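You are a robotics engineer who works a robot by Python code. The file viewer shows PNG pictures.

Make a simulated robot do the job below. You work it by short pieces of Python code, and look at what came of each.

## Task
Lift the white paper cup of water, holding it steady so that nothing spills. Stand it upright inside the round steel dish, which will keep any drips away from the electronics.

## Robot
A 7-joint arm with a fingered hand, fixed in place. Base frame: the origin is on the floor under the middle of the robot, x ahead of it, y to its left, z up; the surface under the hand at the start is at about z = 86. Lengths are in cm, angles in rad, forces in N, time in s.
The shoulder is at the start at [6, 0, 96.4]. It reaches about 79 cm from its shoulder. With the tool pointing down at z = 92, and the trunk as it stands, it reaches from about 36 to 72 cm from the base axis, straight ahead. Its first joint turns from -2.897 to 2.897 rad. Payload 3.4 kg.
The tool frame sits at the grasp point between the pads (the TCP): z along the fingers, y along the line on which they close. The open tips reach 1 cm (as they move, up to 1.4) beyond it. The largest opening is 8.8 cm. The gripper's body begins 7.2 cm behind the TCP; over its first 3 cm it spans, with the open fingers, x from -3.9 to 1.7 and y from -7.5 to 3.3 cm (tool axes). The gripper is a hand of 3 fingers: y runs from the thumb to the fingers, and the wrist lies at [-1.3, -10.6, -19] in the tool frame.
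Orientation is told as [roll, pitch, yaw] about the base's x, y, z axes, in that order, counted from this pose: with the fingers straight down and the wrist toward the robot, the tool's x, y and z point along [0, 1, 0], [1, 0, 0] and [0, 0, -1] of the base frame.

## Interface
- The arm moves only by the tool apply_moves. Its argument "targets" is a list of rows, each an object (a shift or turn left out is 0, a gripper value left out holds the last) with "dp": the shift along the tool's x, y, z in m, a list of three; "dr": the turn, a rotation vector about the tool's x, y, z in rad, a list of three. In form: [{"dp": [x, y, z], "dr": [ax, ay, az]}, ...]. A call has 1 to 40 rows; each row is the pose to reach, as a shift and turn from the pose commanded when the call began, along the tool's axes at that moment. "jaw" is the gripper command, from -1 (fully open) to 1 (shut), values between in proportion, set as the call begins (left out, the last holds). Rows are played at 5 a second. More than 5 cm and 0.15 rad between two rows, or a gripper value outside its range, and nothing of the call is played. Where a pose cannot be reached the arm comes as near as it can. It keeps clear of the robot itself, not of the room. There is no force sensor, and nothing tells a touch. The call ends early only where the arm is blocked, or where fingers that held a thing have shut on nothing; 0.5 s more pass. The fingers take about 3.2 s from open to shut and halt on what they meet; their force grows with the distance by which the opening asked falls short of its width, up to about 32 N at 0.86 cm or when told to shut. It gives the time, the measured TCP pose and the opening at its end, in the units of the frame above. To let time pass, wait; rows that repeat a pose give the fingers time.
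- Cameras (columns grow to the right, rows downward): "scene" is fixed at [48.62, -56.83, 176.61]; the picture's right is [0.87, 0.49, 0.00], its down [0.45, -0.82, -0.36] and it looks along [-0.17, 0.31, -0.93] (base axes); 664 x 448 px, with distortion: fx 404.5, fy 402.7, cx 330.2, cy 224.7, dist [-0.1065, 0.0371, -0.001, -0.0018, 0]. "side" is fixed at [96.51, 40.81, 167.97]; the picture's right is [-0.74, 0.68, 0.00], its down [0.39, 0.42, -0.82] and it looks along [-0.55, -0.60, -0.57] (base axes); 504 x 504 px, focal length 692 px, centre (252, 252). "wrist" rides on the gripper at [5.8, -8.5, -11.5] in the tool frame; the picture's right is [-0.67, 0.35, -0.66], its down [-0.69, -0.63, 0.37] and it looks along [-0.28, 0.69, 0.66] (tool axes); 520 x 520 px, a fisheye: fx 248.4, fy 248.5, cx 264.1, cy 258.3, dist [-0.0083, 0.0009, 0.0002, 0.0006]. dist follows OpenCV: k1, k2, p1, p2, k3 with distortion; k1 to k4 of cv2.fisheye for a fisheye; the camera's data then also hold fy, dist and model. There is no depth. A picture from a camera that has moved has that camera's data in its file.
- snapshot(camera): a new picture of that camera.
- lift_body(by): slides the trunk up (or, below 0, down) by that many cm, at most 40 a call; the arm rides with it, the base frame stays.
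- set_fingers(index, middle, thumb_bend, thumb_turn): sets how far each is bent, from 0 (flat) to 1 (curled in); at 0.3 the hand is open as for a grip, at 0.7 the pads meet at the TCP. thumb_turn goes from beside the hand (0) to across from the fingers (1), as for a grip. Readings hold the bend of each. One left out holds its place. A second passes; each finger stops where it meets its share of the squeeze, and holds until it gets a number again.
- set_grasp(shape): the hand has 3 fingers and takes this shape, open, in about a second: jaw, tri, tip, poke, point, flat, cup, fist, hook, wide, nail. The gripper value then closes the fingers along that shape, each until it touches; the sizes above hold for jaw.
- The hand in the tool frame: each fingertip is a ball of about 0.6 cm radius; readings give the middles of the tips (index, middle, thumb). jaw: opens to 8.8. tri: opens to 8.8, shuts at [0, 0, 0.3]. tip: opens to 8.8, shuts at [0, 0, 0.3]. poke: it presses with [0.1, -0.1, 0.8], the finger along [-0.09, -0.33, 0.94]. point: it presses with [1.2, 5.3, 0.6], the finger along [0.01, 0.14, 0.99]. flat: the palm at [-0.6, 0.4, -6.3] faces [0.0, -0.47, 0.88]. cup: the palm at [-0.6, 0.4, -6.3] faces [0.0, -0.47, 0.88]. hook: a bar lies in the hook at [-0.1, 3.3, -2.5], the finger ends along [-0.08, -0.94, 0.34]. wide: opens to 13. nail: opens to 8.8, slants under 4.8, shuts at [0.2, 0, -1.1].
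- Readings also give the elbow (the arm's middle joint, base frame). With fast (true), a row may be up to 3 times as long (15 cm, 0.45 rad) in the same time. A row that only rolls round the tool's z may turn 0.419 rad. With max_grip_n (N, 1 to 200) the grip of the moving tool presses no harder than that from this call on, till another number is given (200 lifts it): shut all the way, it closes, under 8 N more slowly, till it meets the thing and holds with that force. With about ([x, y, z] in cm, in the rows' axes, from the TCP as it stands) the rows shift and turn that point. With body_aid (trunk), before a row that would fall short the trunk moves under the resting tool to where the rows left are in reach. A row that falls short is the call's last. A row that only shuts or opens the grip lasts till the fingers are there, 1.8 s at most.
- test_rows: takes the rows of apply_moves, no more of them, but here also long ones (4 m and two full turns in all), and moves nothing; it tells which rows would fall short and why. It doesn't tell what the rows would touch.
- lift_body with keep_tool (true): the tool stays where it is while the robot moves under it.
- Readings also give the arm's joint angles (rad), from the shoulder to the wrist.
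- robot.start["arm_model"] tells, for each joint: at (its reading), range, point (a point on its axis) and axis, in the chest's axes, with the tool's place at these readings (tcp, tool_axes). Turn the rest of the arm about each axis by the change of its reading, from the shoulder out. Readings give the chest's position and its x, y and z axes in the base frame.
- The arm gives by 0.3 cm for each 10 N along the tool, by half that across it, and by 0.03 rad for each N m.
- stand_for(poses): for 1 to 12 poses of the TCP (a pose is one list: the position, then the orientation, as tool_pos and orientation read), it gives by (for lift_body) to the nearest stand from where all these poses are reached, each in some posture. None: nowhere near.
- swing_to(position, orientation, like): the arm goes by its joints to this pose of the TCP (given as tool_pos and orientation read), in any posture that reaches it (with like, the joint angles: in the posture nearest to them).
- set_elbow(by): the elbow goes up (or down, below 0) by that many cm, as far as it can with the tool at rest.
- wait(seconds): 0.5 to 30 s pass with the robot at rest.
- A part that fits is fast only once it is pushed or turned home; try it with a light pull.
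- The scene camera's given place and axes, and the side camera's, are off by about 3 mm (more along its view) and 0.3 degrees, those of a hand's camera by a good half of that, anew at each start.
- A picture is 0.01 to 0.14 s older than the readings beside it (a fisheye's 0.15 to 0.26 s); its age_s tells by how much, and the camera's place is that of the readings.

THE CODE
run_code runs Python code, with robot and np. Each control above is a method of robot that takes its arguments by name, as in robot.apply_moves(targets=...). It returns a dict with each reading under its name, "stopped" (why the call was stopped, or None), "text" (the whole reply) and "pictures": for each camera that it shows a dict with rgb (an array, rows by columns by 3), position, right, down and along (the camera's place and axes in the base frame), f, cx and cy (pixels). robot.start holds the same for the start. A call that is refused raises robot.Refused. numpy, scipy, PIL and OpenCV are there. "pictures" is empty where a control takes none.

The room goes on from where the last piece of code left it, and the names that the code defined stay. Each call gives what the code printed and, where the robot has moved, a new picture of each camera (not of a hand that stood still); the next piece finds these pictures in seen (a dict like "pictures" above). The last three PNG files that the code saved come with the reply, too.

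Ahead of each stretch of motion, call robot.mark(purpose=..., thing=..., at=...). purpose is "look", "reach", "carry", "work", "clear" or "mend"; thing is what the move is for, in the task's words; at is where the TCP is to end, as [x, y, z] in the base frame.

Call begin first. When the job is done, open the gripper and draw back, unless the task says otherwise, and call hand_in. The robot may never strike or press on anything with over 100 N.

Request:
begin()

```text
The code runs in /workdir/runs/start0.
t: 0.0
tool_pos: [32.59, -23.74, 111.64]
orientation: [0.0, -0.001, 0.002]
grip_width: 8.75
shape: jaw
bend: [0.3, 0.3, 0.3, 0.97]
fingertips: [[0.53, 4.94, 0.22], [-0.87, 4.95, 0.25], [-0.01, -5.0, 0.15]]
joint angles: [0.848, -0.15, -0.133, 1.569, 0.517, 1.358, -0.998]
elbow: [5.3, -0.06, 122.5]
trunk travel left (down, up): [-43.7, 15.3]
chest position: [-0.12, 0.08, 96.37]
chest axes: [[1.0, 0.0002, 0.0007], [-0.0002, 1.0, -0.0002], [-0.0007, 0.0002, 1.0]]
at 0 s; pictures: scene, wrist, side
```

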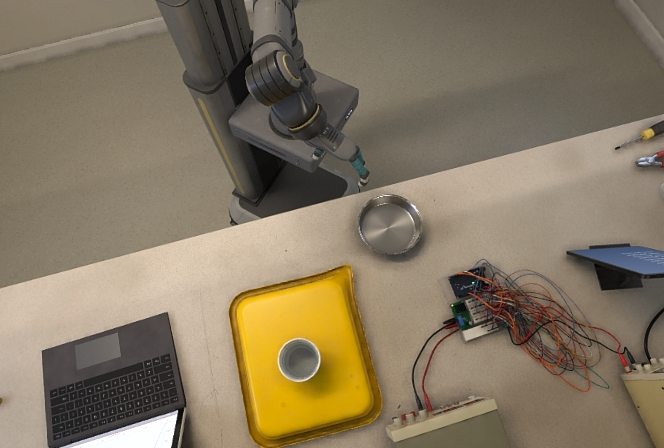

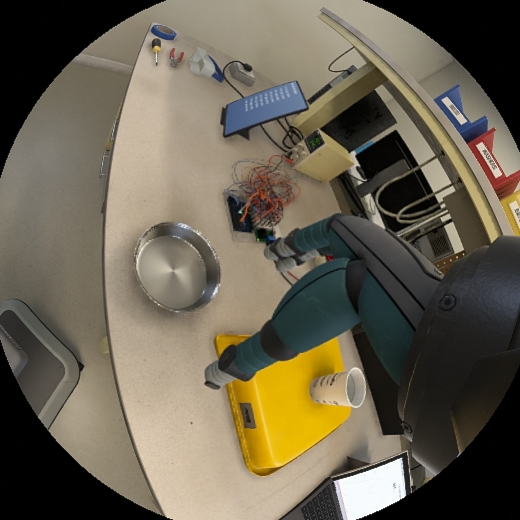

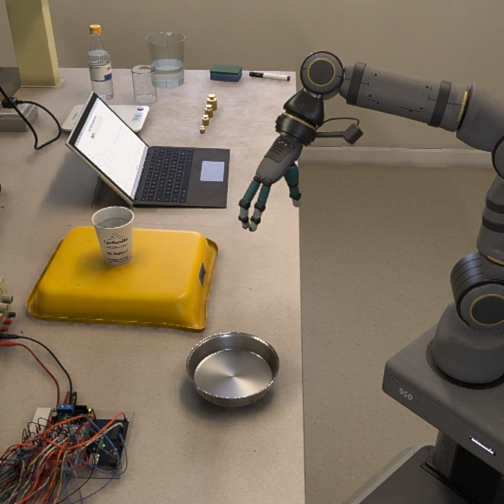

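```python
from PIL import Image
import cv2
S=robot.start
print(S.keys())
for k,p in S['pictures'].items():
    print(k,{a:b for a,b in p.items() if a!='rgb'})
print(S['arm_model'])
def crop(p,box,s,name):
    im=Image.fromarray(p['rgb']).crop(box)
    im=im.resize((im.width*s,im.height*s),Image.BICUBIC); im.save(name)
P=S['pictures']
crop(P['scene'],(260,320,340,400),10,'a.png')
crop(P['side'],(75,195,155,275),10,'b.png')
crop(P['wrist'],(295,350,375,430),10,'c.png')
```

```text
dict_keys(['stopped', 'text', 't', 'tool_pos', 'orientation', 'grip_width', 'shape', 'bend', 'fingertips', 'joint angles', 'elbow', 'trunk travel left (down, up)', 'chest position', 'chest axes', 'pictures', 'arm_model'])
scene {'position': array([ 48.62, -56.83, 176.61]), 'right': array([0.874, 0.486, 0.   ]), 'down': array([ 0.454 , -0.8166, -0.3564]), 'along': array([-0.1732,  0.3115, -0.9343]), 'f': 404.5, 'cx': 330.2, 'cy': 224.7, 'fy': 402.7, 'dist': array([-0.1065,  0.0371, -0.001 , -0.0018,  0.    ]), 'model': 'radial', 'age_s': 0.119}
wrist {'position': array([ 24.1 , -17.95, 123.13]), 'right': array([ 0.3474, -0.6706,  0.6555]), 'down': array([-0.6297, -0.6848, -0.3667]), 'along': array([ 0.6948, -0.2853, -0.6602]), 'f': 248.4, 'cx': 264.1, 'cy': 258.3, 'fy': 248.5, 'dist': array([-0.0083,  0.0009,  0.0002,  0.0006]), 'model': 'fisheye', 'age_s': 0.194}
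side {'position': array([ 96.51,  40.81, 167.97]), 'right': array([-0.7356,  0.6775,  0.    ]), 'down': array([ 0.3886,  0.4219, -0.8191]), 'along': array([-0.5549, -0.6025, -0.5736]), 'f': 692.4, 'cx': 252.0, 'cy': 252.0, 'age_s': 0.093}
{'at': [0.84736, -0.15062, -0.13247, 1.56975, 0.51732, 1.35822, -0.99885], 'range': [[-2.86234, 2.86234], [-1.46608, 2.05949], [-2.56563, 2.56563], [0.03491, 2.56563], [-2.86234, 2.86234], [-2.00713, 2.00713], [-3.00197, 3.00197]], 'point': [[6.06, -0.02, -15.32], [6.07, -0.02, 0.03], [5.3, 0.85, 7.76], [5.38, 0.08, 26.28], [10.51, -7.7, 31.15], [22.12, -25.06, 34.3], [26.33, -25.06, 28.71]], 'axis': [[-0.0007, 0.0002, -1.0], [0.7496, 0.6619, -0.0004], [-0.0986, 0.1122, 0.9888], [0.8294, 0.5583, 0.0194], [0.5497, -0.8219, 0.1492], [0.6719, 0.5412, 0.5057], [0.6012, 0.0003, -0.7991]], 'slides': [False, False, False, False, False, False, False], 'tcp': [32.7, -23.78, 15.32], 'tool_axes': [[-0.0001, 1.0, 0.0003], [1.0, 0.0001, -0.0007], [-0.0007, 0.0003, -1.0]]}
at 0 s; pictures: a.png, b.png, c.png
```

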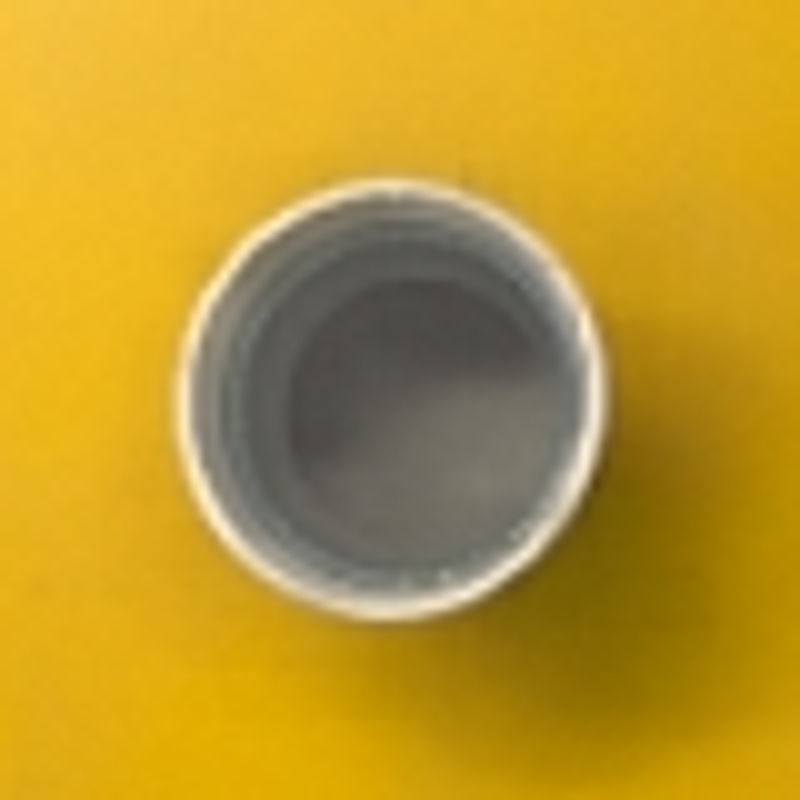

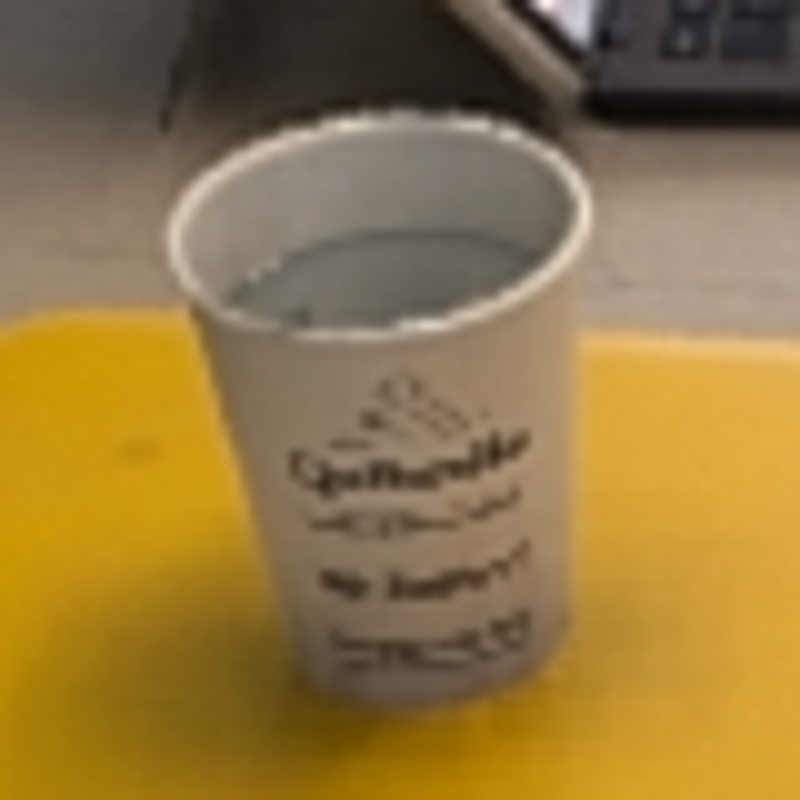

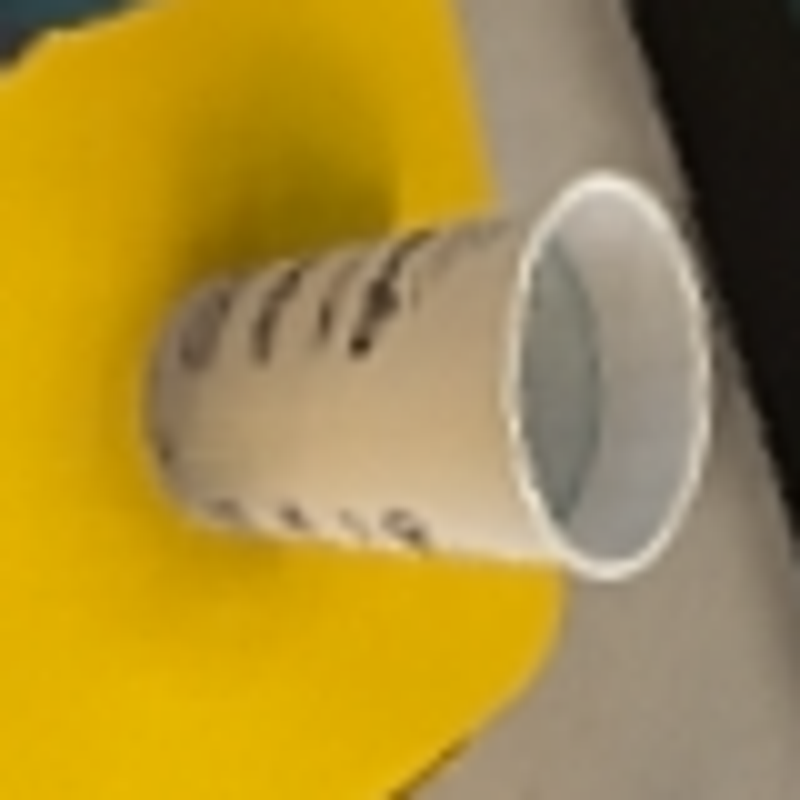

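```python
crop(P['scene'],(350,185,430,265),10,'a.png')
crop(P['side'],(180,320,285,420),8,'b.png')
crop(P['wrist'],(125,215,230,320),8,'c.png')
def proj(p,X):
    X=np.atleast_2d(np.array(X,float))
    R=np.array([p['right'],p['down'],p['along']])
    c=(X-p['position'])@R.T
    K=np.array([[p['f'],0,p['cx']],[0,p.get('fy',p['f']),p['cy']],[0,0,1.]])
    if p.get('model')=='fisheye':
        r=np.hypot(c[:,0],c[:,1]); th=np.arctan2(r,c[:,2]); k=p['dist']
        td=th*(1+k[0]*th**2+k[1]*th**4+k[2]*th**6+k[3]*th**8)
        return np.c_[K[0,0]*td*c[:,0]/r+K[0,2],K[1,1]*td*c[:,1]/r+K[1,2]]
    d=np.array(p.get('dist',np.zeros(5)),float)
    return cv2.projectPoints(c.reshape(-1,1,3),np.zeros(3),np.zeros(3),K,d)[0].reshape(-1,2)
def ray(p,uv):
    uv=np.atleast_2d(np.array(uv,float))
    R=np.array([p['right'],p['down'],p['along']])
    K=np.array([[p['f'],0,p['cx']],[0,p.get('fy',p['f']),p['cy']],[0,0,1.]])
    if p.get('model')=='fisheye':
        n=cv2.fisheye.undistortPoints(uv.reshape(-1,1,2),K,np.array(p['dist'],float)).reshape(-1,2)
    else:
        n=cv2.undistortPoints(uv.reshape(-1,1,2),K,np.array(p.get('dist',np.zeros(5)),float)).reshape(-1,2)
    d=np.c_[n,np.ones(len(n))]@R
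    return d/np.linalg.norm(d,axis=1)[:,None]
def tri(obs):
    A=np.zeros((3,3));b=np.zeros(3)
    for p,uv in obs:
        d=ray(p,uv)[0];M=np.eye(3)-np.outer(d,d);A+=M;b+=M@p['position']
    X=np.linalg.solve(A,b)
    return X,[np.round(proj(p,X)[0]-uv,1) for p,uv in obs]
def onz(p,uv,z):
    d=ray(p,uv);return p['position']+d*((z-p['position'][2])/d[:,2])[:,None]
print(tri([(P['scene'],(298.8,359.5)),(P['side'],(112.6,217.0)),(P['wrist'],(355.2,387.1))]))
```

```text
(array([ 42.10131562, -56.83957549,  99.57813258]), [array([ 0.2, -1.5]), array([-1.7,  0.9]), array([0.6, 1.2])])
at 0 s; pictures: a.png, b.png, c.png
```

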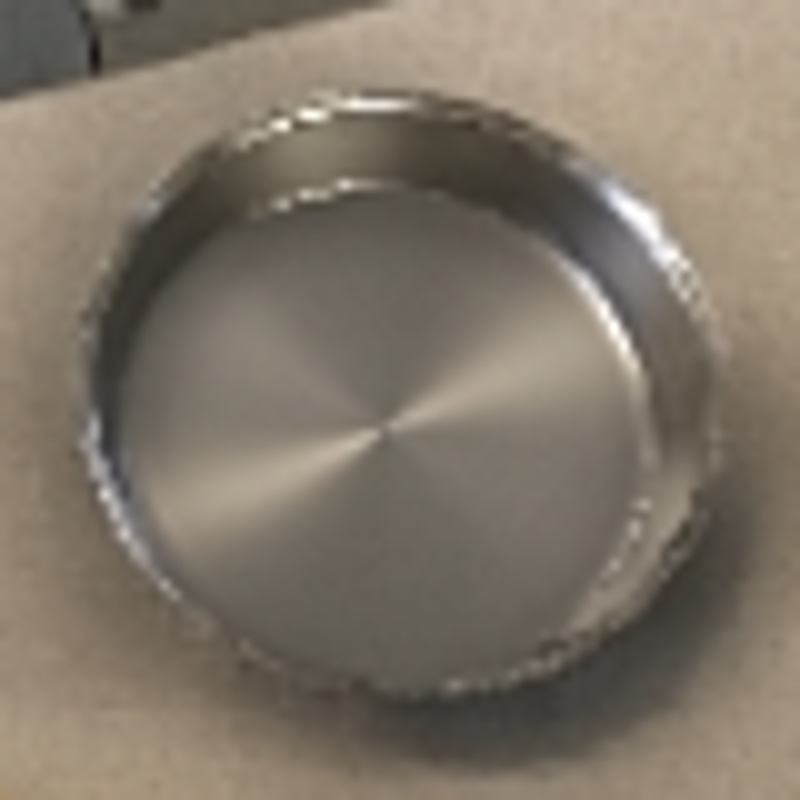

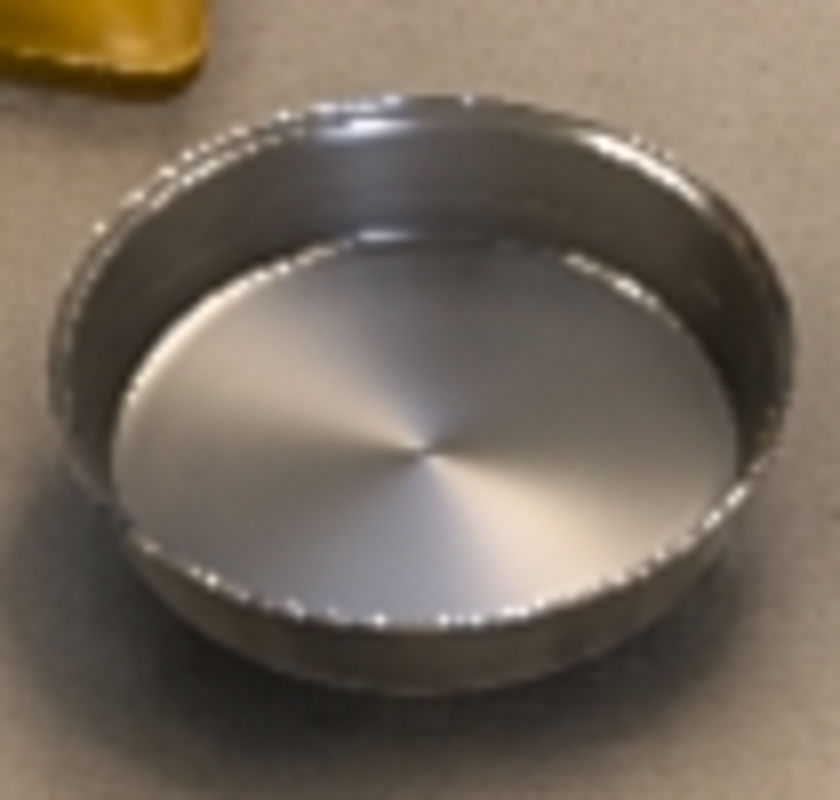

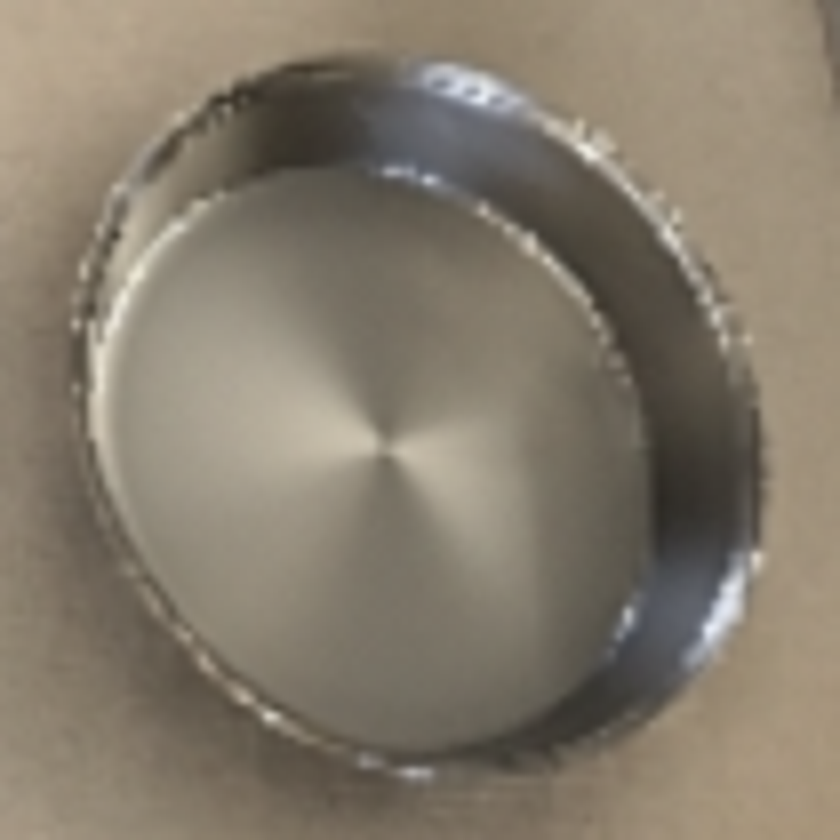

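```python
from scipy.optimize import least_squares
def px(box,s,pts,off=0.25): return np.array(pts,float)/s+np.array(box)-off
print('dish floor',tri([(P['scene'],px((350,185),10,(385,430))),(P['side'],px((180,320),8,(425,453))),(P['wrist'],px((125,215),8,(386,450)))]))
ang=np.linspace(0,2*np.pi,720)
def circ(q): return np.c_[q[0]+q[3]*np.cos(ang),q[1]+q[3]*np.sin(ang),np.full(len(ang),q[2])]
def cres(q,obs):
    r=[]
    for p,uv in obs:
        X=onz(p,uv,q[2]); 
        a=np.arctan2(X[:,1]-q[1],X[:,0]-q[0])
        rr=np.hypot(X[:,0]-q[0],X[:,1]-q[1])-q[3]
        r+=list(rr)
    return np.array(r)
rim=[(P['scene'],px((260,320),10,[(395,178),(608,400),(390,623),(176,405),(240,245),(548,248),(545,560),(238,560)])),
(P['side'],px((75,195),10,[(167,243),(595,210),(400,112),(370,338),(250,150),(520,128),(530,290),(230,322)])),
(P['wrist'],px((295,350),10,[(603,172),(712,375),(610,580),(502,380),(535,230),(680,230),(685,505),(535,515)]))]
for sub in ([0,1,2],[0,1],[0,2],[1,2]):
    r=least_squares(cres,[42,-57,99.5,4],args=([rim[i] for i in sub],));print('rim',sub,r.x.round(2),np.abs(r.fun).mean())
drim=[(P['scene'],px((350,185),10,[(370,88),(725,400),(430,698),(80,400),(170,185),(630,185),(640,610),(170,605)])),
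(P['side'],px((180,320),8,[(420,95),(797,350),(420,628),(48,370),(170,165),(700,175),(660,565),(200,583)])),
(P['wrist'],px((125,215),8,[(360,50),(768,480),(430,780),(72,370),(130,175),(660,195),(700,690),(200,675)]))]
r=least_squares(cres,[35,-20,90,8],args=(drim,));print('dish rim',r.x.round(2),np.abs(r.fun).mean())
foot=[(P['side'],px((75,195),10,[(300,675),(340,700),(410,710),(480,697),(540,665),(570,625)])),
(P['wrist'],px((295,350),10,[(200,285),(160,325),(142,400),(155,470),(195,520)]))]
for o,ro in zip(foot,rim[1:]):
    q=least_squares(lambda q:cres([q[0],q[1],99.6,q[2]],[ro]),[42,-57,4]).x
    r=least_squares(lambda w:cres([q[0],q[1],w[0],w[1]],[o]),[91,2.7]);print(q,r.x,r.fun.round(2))
```

```text
dish floor (array([ 44.40415307, -20.60229809,  86.90025782]), [array([ 0.5, -1.1]), array([-1.1,  0.3]), array([0.1, 1.4])])
rim [0, 1, 2] [ 42.11 -56.84  99.7    3.97] 0.1939299933770455
rim [0, 1] [ 41.98 -56.96  99.6    3.96] 0.1952878597601253
rim [0, 2] [ 42.33 -57.05  99.53   3.99] 0.08465380269938022
rim [1, 2] [ 42.04 -56.19 100.03   3.92] 0.05326930768550808
dish rim [ 44.45 -20.64  89.91   7.54] 0.16514435702885308
[ 41.70245721 -56.81455983   3.93526493] [90.41877893  2.69562377] [ 0.14  0.12  0.05 -0.07 -0.14 -0.1 ]
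[ 42.37400276 -56.88101414   4.00880438] [90.30888331  2.66626071] [-0.02  0.01  0.01 -0.02  0.02]
at 0 s; pictures: none, as the robot has not moved
```

```python
crop(P['side'],(220,90,380,250),6,'a.png')
crop(P['scene'],(280,90,390,200),8,'b.png')
crop(P['wrist'],(190,180,450,440),4,'c.png')
```

```text
at 0 s; pictures: a.png, b.png, c.png
```

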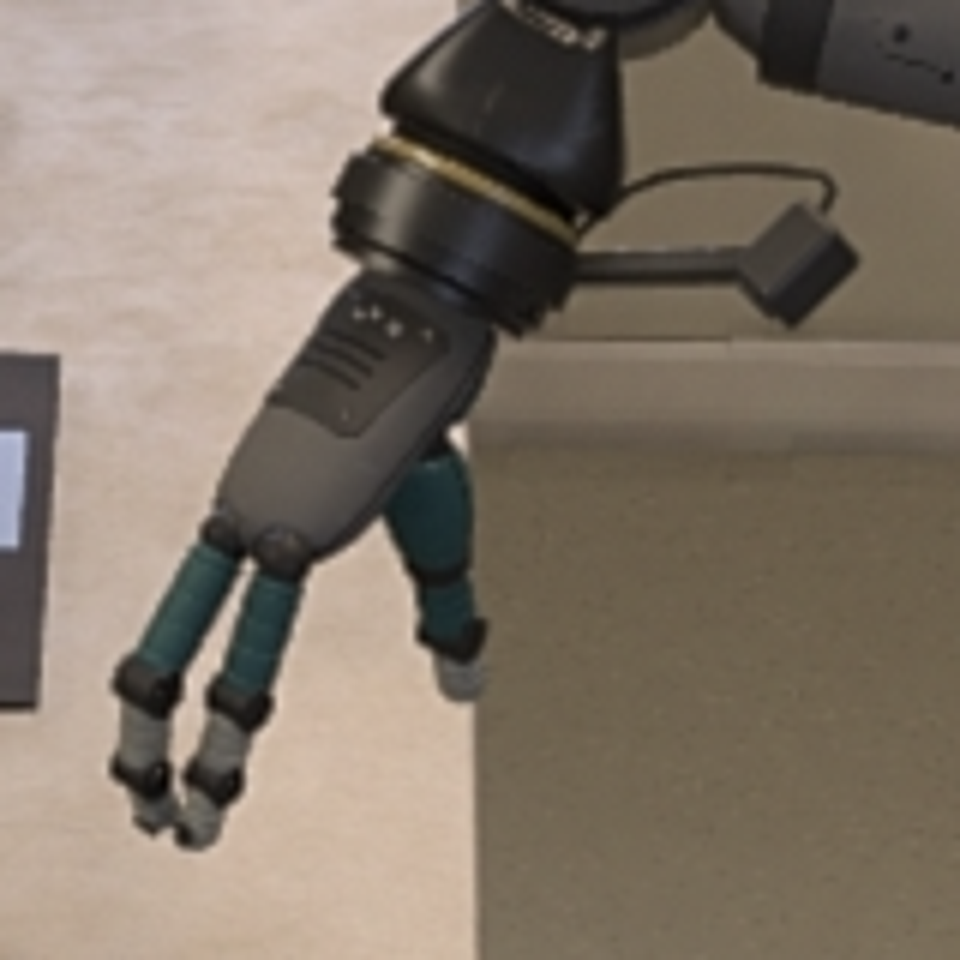

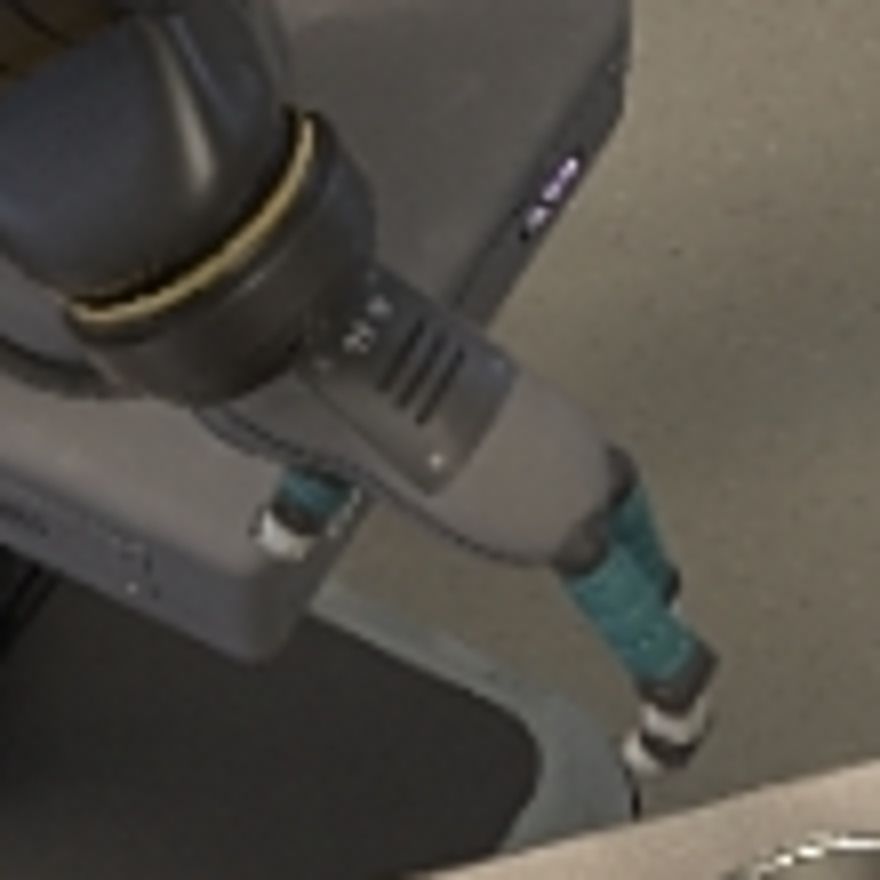

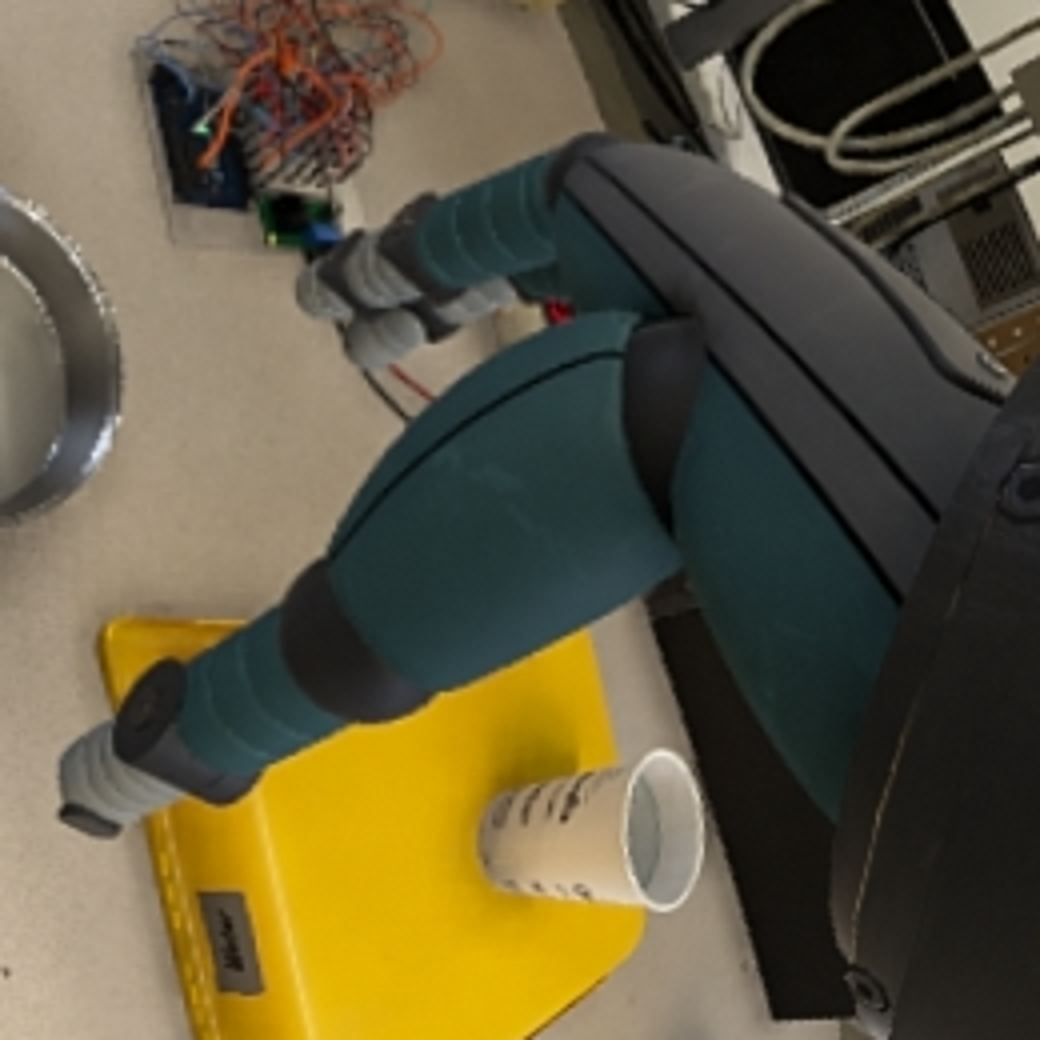

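```python
from scipy.spatial.transform import Rotation as Rot, Slerp
R0=np.array([[0,1,0],[1,0,0],[0,0,-1.]]).T
def Rof(o): return Rot.from_euler('xyz',o).as_matrix()@R0
def oof(R): return Rot.from_matrix(R@R0.T).as_euler('xyz')
p0=np.array(S['tool_pos']);Rs=Rof(S['orientation'])
sd=lambda a:(P['side'],px((220,90),6,a)); sc=lambda a:(P['scene'],px((280,90),8,a)); wr=lambda a:(P['wrist'],px((190,180),4,a))
for n,o in dict(thumb_tip=[sd((462,680)),wr((100,778))],thumb_ip=[sd((452,637)),wr((190,730))],thumb_mcp=[sd((440,565)),wr((355,640))],thumb_cmc=[sd((415,455)),wr((660,430))],
   idx_tip=[sd((198,825)),wr((322,292))],idx_dip=[sd((213,778)),wr((355,272))],idx_pip=[sd((240,700)),wr((420,247))],idx_mcp=[sd((283,550)),wr((590,195))],
   mid_tip=[sd((155,810)),wr((370,342))],mid_dip=[sd((142,772)),wr((430,315))]).items():
    X,e=tri(o);print(n,(Rs.T@(X-p0)).round(2),e)
for t in S['fingertips']:
    X=p0+Rs@np.array(t)
    print((proj(P['side'],X)[0]+.25-(220,90))*6,(proj(P['scene'],X)[0]+.25-(280,90))*8,(proj(P['wrist'],X)[0]+.25-(190,180))*4)
```

```text
thumb_tip [ 0.1  -5.04  0.12] [array([-0.2, -0.1]), array([-0.7, -0.1])]
thumb_ip [ 0.21 -4.41 -1.54] [array([-0.4, -0.4]), array([-1.8, -0.3])]
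thumb_mcp [ 0.42 -3.6  -4.11] [array([-0.5, -0.6]), array([-3. , -0.5])]
thumb_cmc [ 0.69 -2.34 -7.76] [array([-0.1, -0.2]), array([-1.1, -0.2])]
idx_tip [0.48 4.75 0.23] [array([0.1, 0.1]), array([0.2, 0. ])]
idx_dip [ 0.63  4.35 -1.03] [array([0.2, 0.3]), array([0.8, 0.1])]
idx_pip [ 0.77  3.56 -3.  ] [array([0.3, 0.4]), array([1.2, 0.2])]
idx_mcp [ 0.79  2.14 -6.6 ] [array([0.5, 1. ]), array([3.1, 0.4])]
mid_tip [-0.96  4.91  0.38] [array([0., 0.]), array([ 0., -0.])]
mid_dip [-1.14  5.22 -0.85] [array([-0.2, -0.3]), array([-0.7, -0.1])]
[194.27931474 828.92657322] [696.30186261 673.36314879] [324.87169283 283.74834111]
[156.22073312 807.81757233] [668.49175786 722.02511537] [372.45091649 334.72445917]
[457.11551941 679.30988375] [303.84304859 506.50021488] [103.36413638 779.46212111]
at 0 s; pictures: none, as the robot has not moved
```

```python
def Rg(a,p):
    a,p=np.radians([a,p]);z=np.array([np.cos(a)*np.cos(p),np.sin(a)*np.cos(p),-np.sin(p)]);y=np.array([np.sin(a),-np.cos(a),0]);return np.c_[np.cross(y,z),y,z]
# water level
w=[(P['side'],px((75,195),10,[(260,272),(320,243),(400,232),(480,238),(535,258)]))]
print('water',least_squares(lambda z:cres([41.7,-56.81,z[0],2.68+1.07*(z[0]-90.4)/9.2],w),[97]).x)
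chains={'thumb':[((0,-5,.15),.6),((.1,-4.45,-1.5),.75),((.25,-3.6,-4.1),.85),((.4,-3,-6),1.3),((.5,-2.3,-7.8),1.0)],
'idx':[((.53,4.94,.22),.6),((.63,4.45,-1.03),.7),((.75,3.65,-3),.8),((.8,2.15,-6.6),.9)],
'mid':[((-.87,4.95,.25),.6),((-1.14,5.25,-.95),.7),((-1.4,5.3,-3.3),.85),((-1.4,2.3,-6.5),.9)]}
hh=np.linspace(0,9.25,40);aa=np.linspace(0,2*np.pi,120)
cup=np.array([[ (2.7+1.1*h/9.25+(0.18 if h>8.9 else 0))*np.cos(t),(2.7+1.1*h/9.25+(0.18 if h>8.9 else 0))*np.sin(t),h] for h in hh for t in aa])
for p in (15,20,25,30):
  for h in (5.5,6,6.5,7):
    R=Rg(0,p);c=(cup-[0,0,h])@R+[0,0,0.1];o={}
    for n,ch in chains.items():
        m=9
        for (A,ra),(B,rb) in zip(ch,ch[1:]):
            for s in np.linspace(0,1,6):
                X=np.array(A)*(1-s)+np.array(B)*s;d=np.linalg.norm(c-X,axis=1).min()-(ra*(1-s)+rb*s)
                if d<m:m=d;zz=X[2]
        o[n]=(round(float(m),2),round(float(zz),1))
    print(p,h,o)
def rows_from(pc,Rc,poses):
    return [{'dp':(Rc.T@(np.array(p)-pc)/100).tolist(),'dr':Rot.from_matrix(Rc.T@R).as_rotvec().tolist()} for p,R in poses]
for a in (-20,-10,0,10):
    R=Rg(a,20);g=np.array([42.2,-56.85,96.5])
    poses=[(g-8*R[:,2],R),(g,R),(g+[0,0,4],R),([44.4,-20.6,100],Rg(a+15,20)),([44.4,-20.6,93],Rg(a+15,20)),(np.array([44.4,-20.6,95])-8*Rg(a+15,20)[:,2],Rg(a+15,20))]
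    print(a,robot.test_rows(targets=rows_from(p0,Rs,poses))['text'])
```

```text
water [97.24399212]
15 5.5 {'thumb': (0.52, -2.0), 'idx': (0.2, -2.2), 'mid': (1.09, 0.2)}
15 6 {'thumb': (0.46, -2.0), 'idx': (0.14, -2.2), 'mid': (1.03, 0.2)}
15 6.5 {'thumb': (0.4, -2.0), 'idx': (0.08, -2.2), 'mid': (0.98, 0.2)}
15 7 {'thumb': (0.34, -2.0), 'idx': (0.01, -3.0), 'mid': (0.92, 0.2)}
20 5.5 {'thumb': (0.47, -2.0), 'idx': (0.12, -2.6), 'mid': (1.09, 0.2)}
20 6 {'thumb': (0.42, -2.0), 'idx': (0.07, -2.6), 'mid': (1.04, 0.2)}
20 6.5 {'thumb': (0.36, -2.0), 'idx': (0.0, -2.6), 'mid': (0.98, 0.2)}
20 7 {'thumb': (0.3, -2.0), 'idx': (-0.18, -3.0), 'mid': (0.92, 0.2)}
25 5.5 {'thumb': (0.42, -2.0), 'idx': (0.02, -3.0), 'mid': (1.1, 0.2)}
25 6 {'thumb': (0.36, -2.0), 'idx': (-0.04, -3.0), 'mid': (1.04, 0.2)}
25 6.5 {'thumb': (0.3, -2.0), 'idx': (-0.15, -3.7), 'mid': (0.98, 0.2)}
25 7 {'thumb': (0.2, -3.1), 'idx': (-0.33, -3.0), 'mid': (0.92, 0.2)}
30 5.5 {'thumb': (0.34, -2.5), 'idx': (-0.09, -3.0), 'mid': (1.1, 0.2)}
30 6 {'thumb': (0.28, -2.5), 'idx': (-0.15, -3.0), 'mid': (1.04, 0.2)}
30 6.5 {'thumb': (0.21, -3.6), 'idx': (-0.31, -3.7), 'mid': (0.98, 0.2)}
30 7 {'thumb': (0.03, -3.1), 'idx': (-0.44, -3.0), 'mid': (0.92, 0.2)}
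-20 would fall short: row 5, 6 (row 5: joint 4 at its end (1 is at the shoulder); short by 2.4 cm and 0.0 rad; the last pose is in reach with the trunk moved by -15.0 cm; with body_aid the robot looks for a place from which the rows are in reach)
fingertips at the last pose, as now bent (base frame): [[36.8, -24.9, 98.2], [36.5, -24.9, 96.8], [37.5, -15.0, 97.7]]
-10 would fall short: row 5, 6 (row 5: joint 4, 5 at its end (1 is at the shoulder); short by 3.6 cm and 0.0 rad; the last pose is in reach with the trunk moved by -25.0 cm; with body_aid the robot looks for a place from which the rows are in reach)
fingertips at the last pose, as now bent (base frame): [[37.7, -26.1, 98.2], [37.3, -26.3, 96.8], [36.6, -16.3, 97.7]]
0 would fall short: row 6 (row 6: joint 4 at its end (1 is at the shoulder); short by 7.8 cm and 0.0 rad; the last pose is in reach with the trunk moved by -5.0 cm; with body_aid the robot looks for a place from which the rows are in reach)
fingertips at the last pose, as now bent (base frame): [[38.8, -27.2, 98.2], [38.4, -27.4, 96.8], [36.0, -17.7, 97.7]]
10 every row is in reach
fingertips at the last pose, as now bent (base frame): [[40.0, -28.1, 98.2], [39.7, -28.4, 96.8], [35.6, -19.2, 97.7]]
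at 0 s; pictures: scene, wrist, side
```

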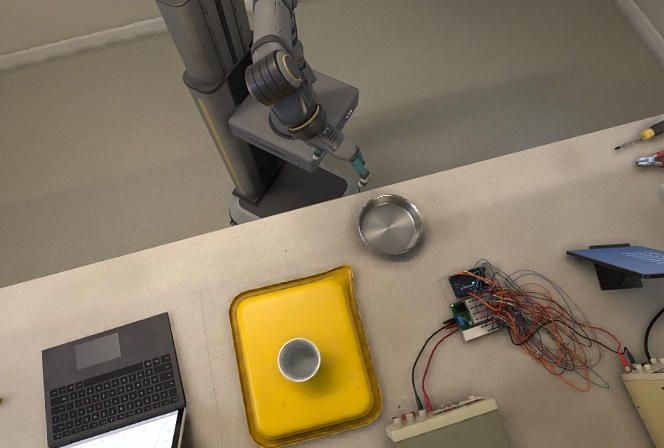

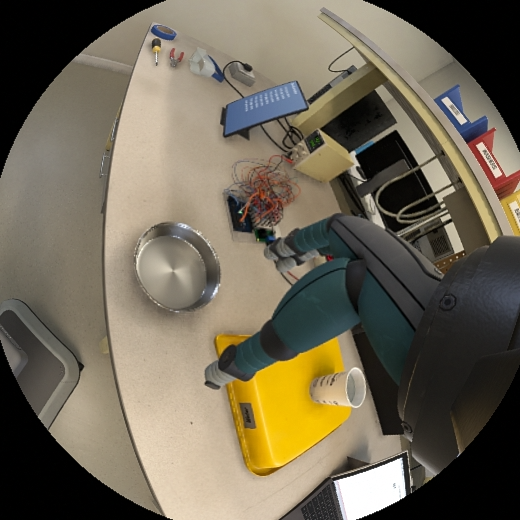

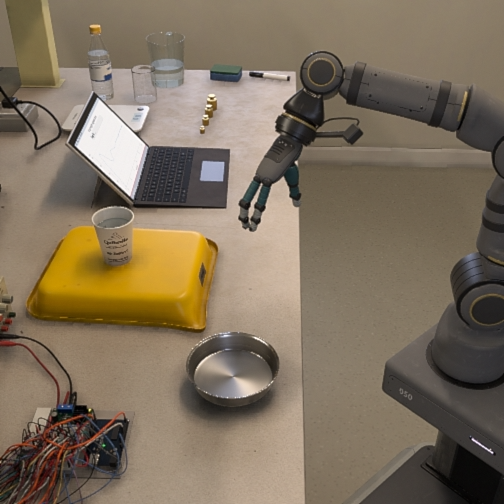

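```python
def mj(s): return 10*s**3-15*s**4+6*s**5
def sm(s): return 3*s**2-2*s**3
def bez(C,s):
    C=[np.array(c,float) for c in C]
    while len(C)>1: C=[a*(1-s)+b*s for a,b in zip(C,C[1:])]
    return C[0]
def slerp(Ra,Rb,s): return Ra@Rot.from_rotvec(s*Rot.from_matrix(Ra.T@Rb).as_rotvec()).as_matrix()
PIT=20;A0=3;A1=38
RG=Rg(A0,PIT);RD=Rg(A1,PIT)
cupc=np.array([42.25,-56.85,90.4]);H=5.9
off=np.array([0,-0.17,0.4])
g=cupc+[0,0,H]-RG@off
pre=g-6*RG[:,2]
N=20
reach=[(bez([p0,[32,-42,110],pre-7*RG[:,2]+[0,0,1],pre],sm(i/N)),slerp(Rs,RG,sm(i/N))) for i in range(1,N+1)]
def steps(pc,Rc,poses):
    L=[(pc,Rc)]+poses
    return max(np.linalg.norm(a[0]-b[0]) for a,b in zip(L,L[1:])),max(np.linalg.norm(Rot.from_matrix(a[1].T@b[1]).as_rotvec()) for a,b in zip(L,L[1:]))
print(steps(p0,Rs,reach))
def clear(p,R,cc):
    c=(cup+cc-p)@R;m=99
    for ch in chains.values():
        for (A,ra),(B,rb) in zip(ch,ch[1:]):
            for s in (0,.5,1):
                m=min(m,np.linalg.norm(c-(np.array(A)*(1-s)+np.array(B)*s),axis=1).min()-(ra*(1-s)+rb*s))
    return m
print([round(float(clear(p,R,cupc)),1) for p,R in reach])
dish=np.array([44.42,-20.62,86.9]);d=dish+[0,0,H]-RD@off
rest=[(g,RG),(g+[0,0,3],RG),(np.array([44,-38,100]),Rg(20,PIT)),(d+[0,0,6],RD),(d,RD),(d-7*RD[:,2],RD),(d-10*RD[:,2]+[0,0,8],RD)]
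print(robot.test_rows(targets=rows_from(p0,Rs,reach+rest))['text'])
AM=S['arm_model'];ch0=np.array(S['chest position'])
def fk(q):
    T=np.eye(4);pts=[]
    for i in range(7):
        pt=np.array(AM['point'][i]);R=Rot.from_rotvec(np.array(AM['axis'][i])*(q[i]-AM['at'][i])).as_matrix()
        pts.append(T[:3,:3]@pt+T[:3,3]+ch0)
        M=np.eye(4);M[:3,:3]=R;M[:3,3]=pt-R@pt;T=T@M
    return T[:3,:3]@np.array(AM['tcp'])+T[:3,3]+ch0,T[:3,:3]@np.array(AM['tool_axes']).T,pts
q=np.array(AM['at'])
for i,(p,R) in enumerate(reach+rest):
    qq=q.copy()
    def f(x):
        a,b,_=fk(x);return np.r_[a-p,30*Rot.from_matrix(b.T@R).as_rotvec(),0.3*(x-qq)]
    q=least_squares(f,q).x
    if i%4==3 or i>=N: print(i,q.round(2),fk(q)[2][3].round(0),fk(q)[2][5].round(0))
print('tray',onz(P['scene'],[(230,298),(352,266),(382,418),(255,447)],87).round(1),'laptop',onz(P['scene'],[(168,313),(186,408)],87).round(1))
```

```text
(np.float64(3.3642252297931203), np.float64(0.13978122644697913))
[29.9, 28.8, 27.0, 24.6, 21.9, 18.9, 15.8, 12.7, 10.0, 7.8, 6.1, 4.9, 4.3, 3.9, 3.7, 3.5, 3.4, 3.2, 3.1, 3.1]
every row is in reach
fingertips at the last pose, as now bent (base frame): [[40.1, -30.4, 104.8], [39.9, -30.8, 103.4], [33.8, -22.8, 104.3]]
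3 [ 0.92 -0.01 -0.23  1.49  0.68  1.35 -1.02] [  7.  -3. 122.] [ 20. -31. 129.]
7 [ 1.13  0.35 -0.3   1.26  1.05  1.34 -0.95] [ 10. -11. 120.] [ 15. -42. 122.]
11 [ 1.28  0.67 -0.27  1.09  1.36  1.16 -0.71] [ 11. -18. 115.] [ 13. -49. 113.]
15 [ 1.26  0.74 -0.2   1.2   1.61  0.89 -0.57] [ 11. -19. 113.] [ 15. -49. 106.]
19 [ 1.23  0.72 -0.16  1.3   1.75  0.74 -0.56] [ 12. -19. 114.] [ 17. -48. 104.]
20 [ 1.15  0.8  -0.12  1.22  1.81  0.63 -0.6 ] [ 14. -19. 112.] [ 23. -47. 102.]
21 [ 1.13  0.76 -0.15  1.19  1.72  0.63 -0.48] [ 14. -19. 113.] [ 23. -47. 105.]
22 [ 1.05  0.3  -0.06  1.88  1.82  0.78 -0.81] [ 11. -10. 120.] [ 23. -34. 105.]
23 [ 0.97  0.03  0.02  2.27  1.8   0.91 -0.93] [  8.  -3. 122.] [ 23. -24. 104.]
24 [ 0.97  0.2   0.02  2.31  1.94  0.97 -1.18] [ 11.  -7. 121.] [ 23. -24.  98.]
25 [ 1.08  0.15 -0.09  2.26  1.71  1.1  -1.03] [  9.  -7. 122.] [ 18. -28. 101.]
26 [ 1.12 -0.02 -0.13  2.13  1.49  1.14 -0.68] [  7.  -3. 123.] [ 16. -30. 110.]
tray [[ 21.  -53.3  87. ]
 [ 41.3 -33.4  87. ]
 [ 62.  -59.   87. ]
 [ 42.2 -76.4  87. ]] laptop [[ 10.7 -63.   87. ]
 [ 25.8 -77.3  87. ]]
at 0 s; pictures: scene, wrist, side
```

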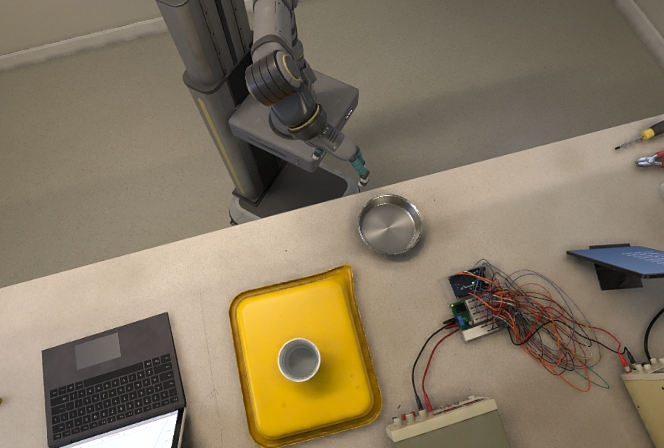

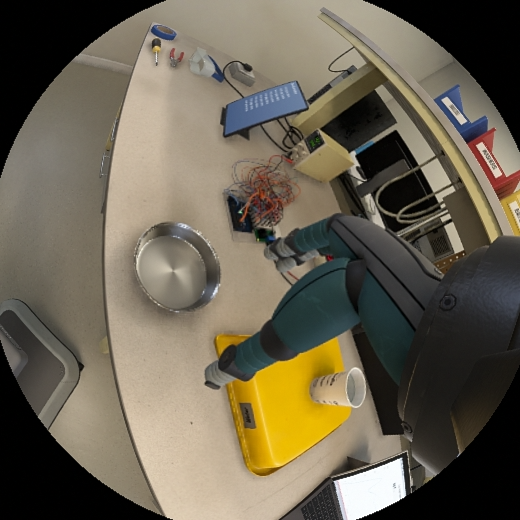

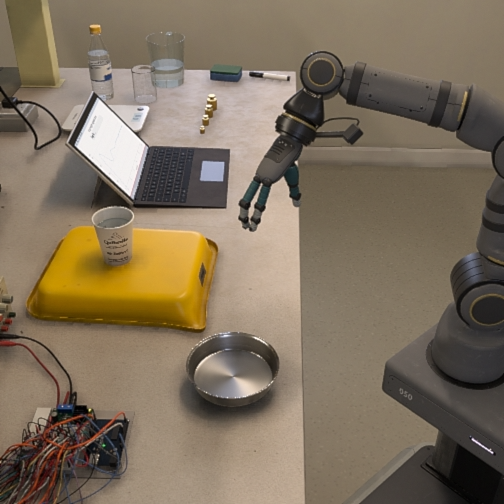

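```python
cmd=[p0.copy(),Rs.copy()]
def go(poses,**kw):
    r=robot.apply_moves(targets=rows_from(cmd[0],cmd[1],poses),**kw)
    cmd[0]=np.array(poses[-1][0],float);cmd[1]=poses[-1][1]
    print(r['text']);print('stopped',r['stopped'],'cmd',cmd[0].round(2),oof(cmd[1]).round(3),'rot err',Rot.from_matrix(Rof(r['orientation'])@cmd[1].T).as_rotvec().round(3))
    return r
robot.mark(purpose='reach',thing='white paper cup of water',at=g.round(1).tolist())
r1=go(reach)
```

```text
t: 4.7
tool_pos: [36.14, -57.44, 98.46]
orientation: [1.217, -0.004, -1.521]
grip_width: 8.78
shape: jaw
bend: [0.3, 0.3, 0.3, 0.97]
fingertips: [[0.53, 4.94, 0.22], [-0.87, 4.95, 0.25], [-0.01, -5.0, 0.15]]
joint angles: [1.208, 0.714, -0.194, 1.304, 1.761, 0.75, -0.562]
elbow: [12.34, -18.57, 113.72]
joints allow a turn about the tool's z of: [1.047, -1.222]
trunk travel left (down, up): [-43.7, 15.3]
chest position: [-0.15, -0.08, 96.32]
chest axes: [[1.0, 0.0, 0.0006], [0.0, 1.0, 0.0004], [-0.0006, -0.0004, 1.0]]
stopped None cmd [ 36.25 -57.33  98.49] [ 1.222  0.    -1.518] rot err [-0.004  0.005 -0.003]
at 5 s; pictures: scene, wrist, side
```

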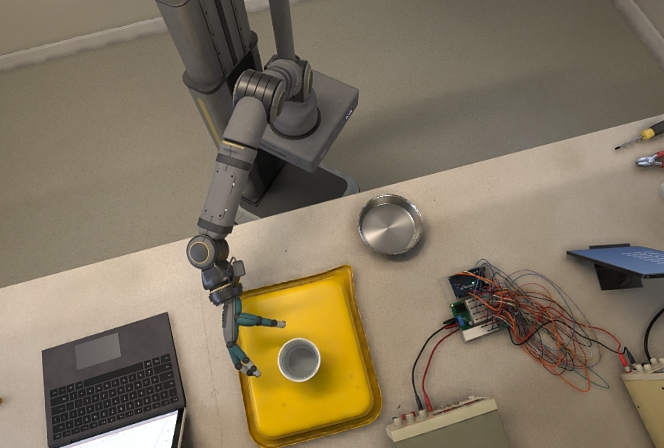

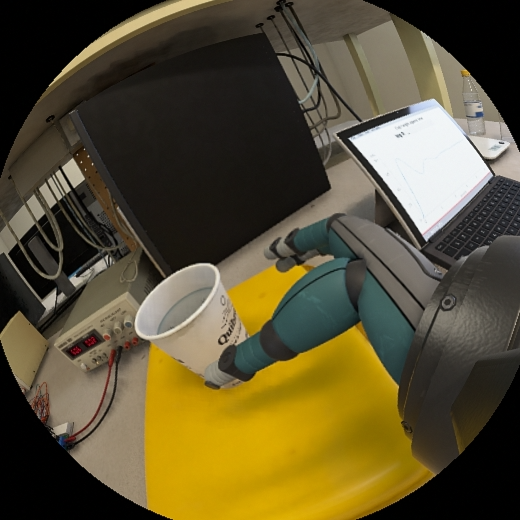

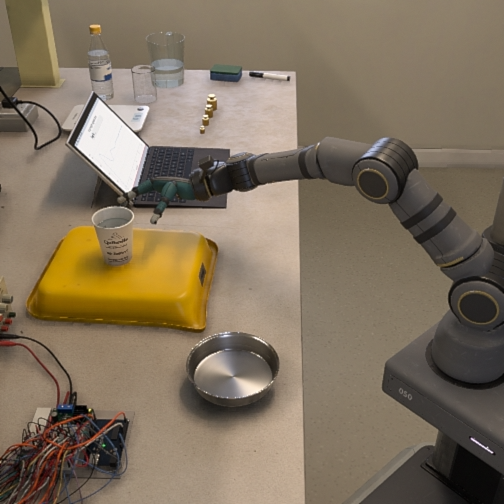

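```python
from PIL import ImageDraw
Q=dict(seen)
def over(p,box,s,name,sets):
    im=Image.fromarray(p['rgb']).crop(box);im=im.resize((im.width*s,im.height*s),Image.BICUBIC);D=ImageDraw.Draw(im)
    for X,col,r in sets:
        for u in (proj(p,X)+.25-box[:2])*s: D.ellipse([u[0]-r,u[1]-r,u[0]+r,u[1]+r],fill=col)
    im.save(name)
def tips(r): return np.array(r['tool_pos'])+np.array(r['fingertips'])@Rof(r['orientation']).T
def cupsets(c): return [(circ([c[0],c[1],c[2]+9.25,3.97])[::15],'red',2),(circ([c[0],c[1],c[2],2.68])[::20],'blue',2)]
ss=cupsets(cupc)+[(tips(r1),'lime',3)]
over(Q['scene'],(230,300,330,400),10,'a.png',ss)
over(Q['side'],(80,175,180,275),10,'b.png',ss)
over(Q['wrist'],(125,235,295,405),6,'c.png',ss)
```

```text
at 5 s; pictures: a.png, b.png, c.png
```

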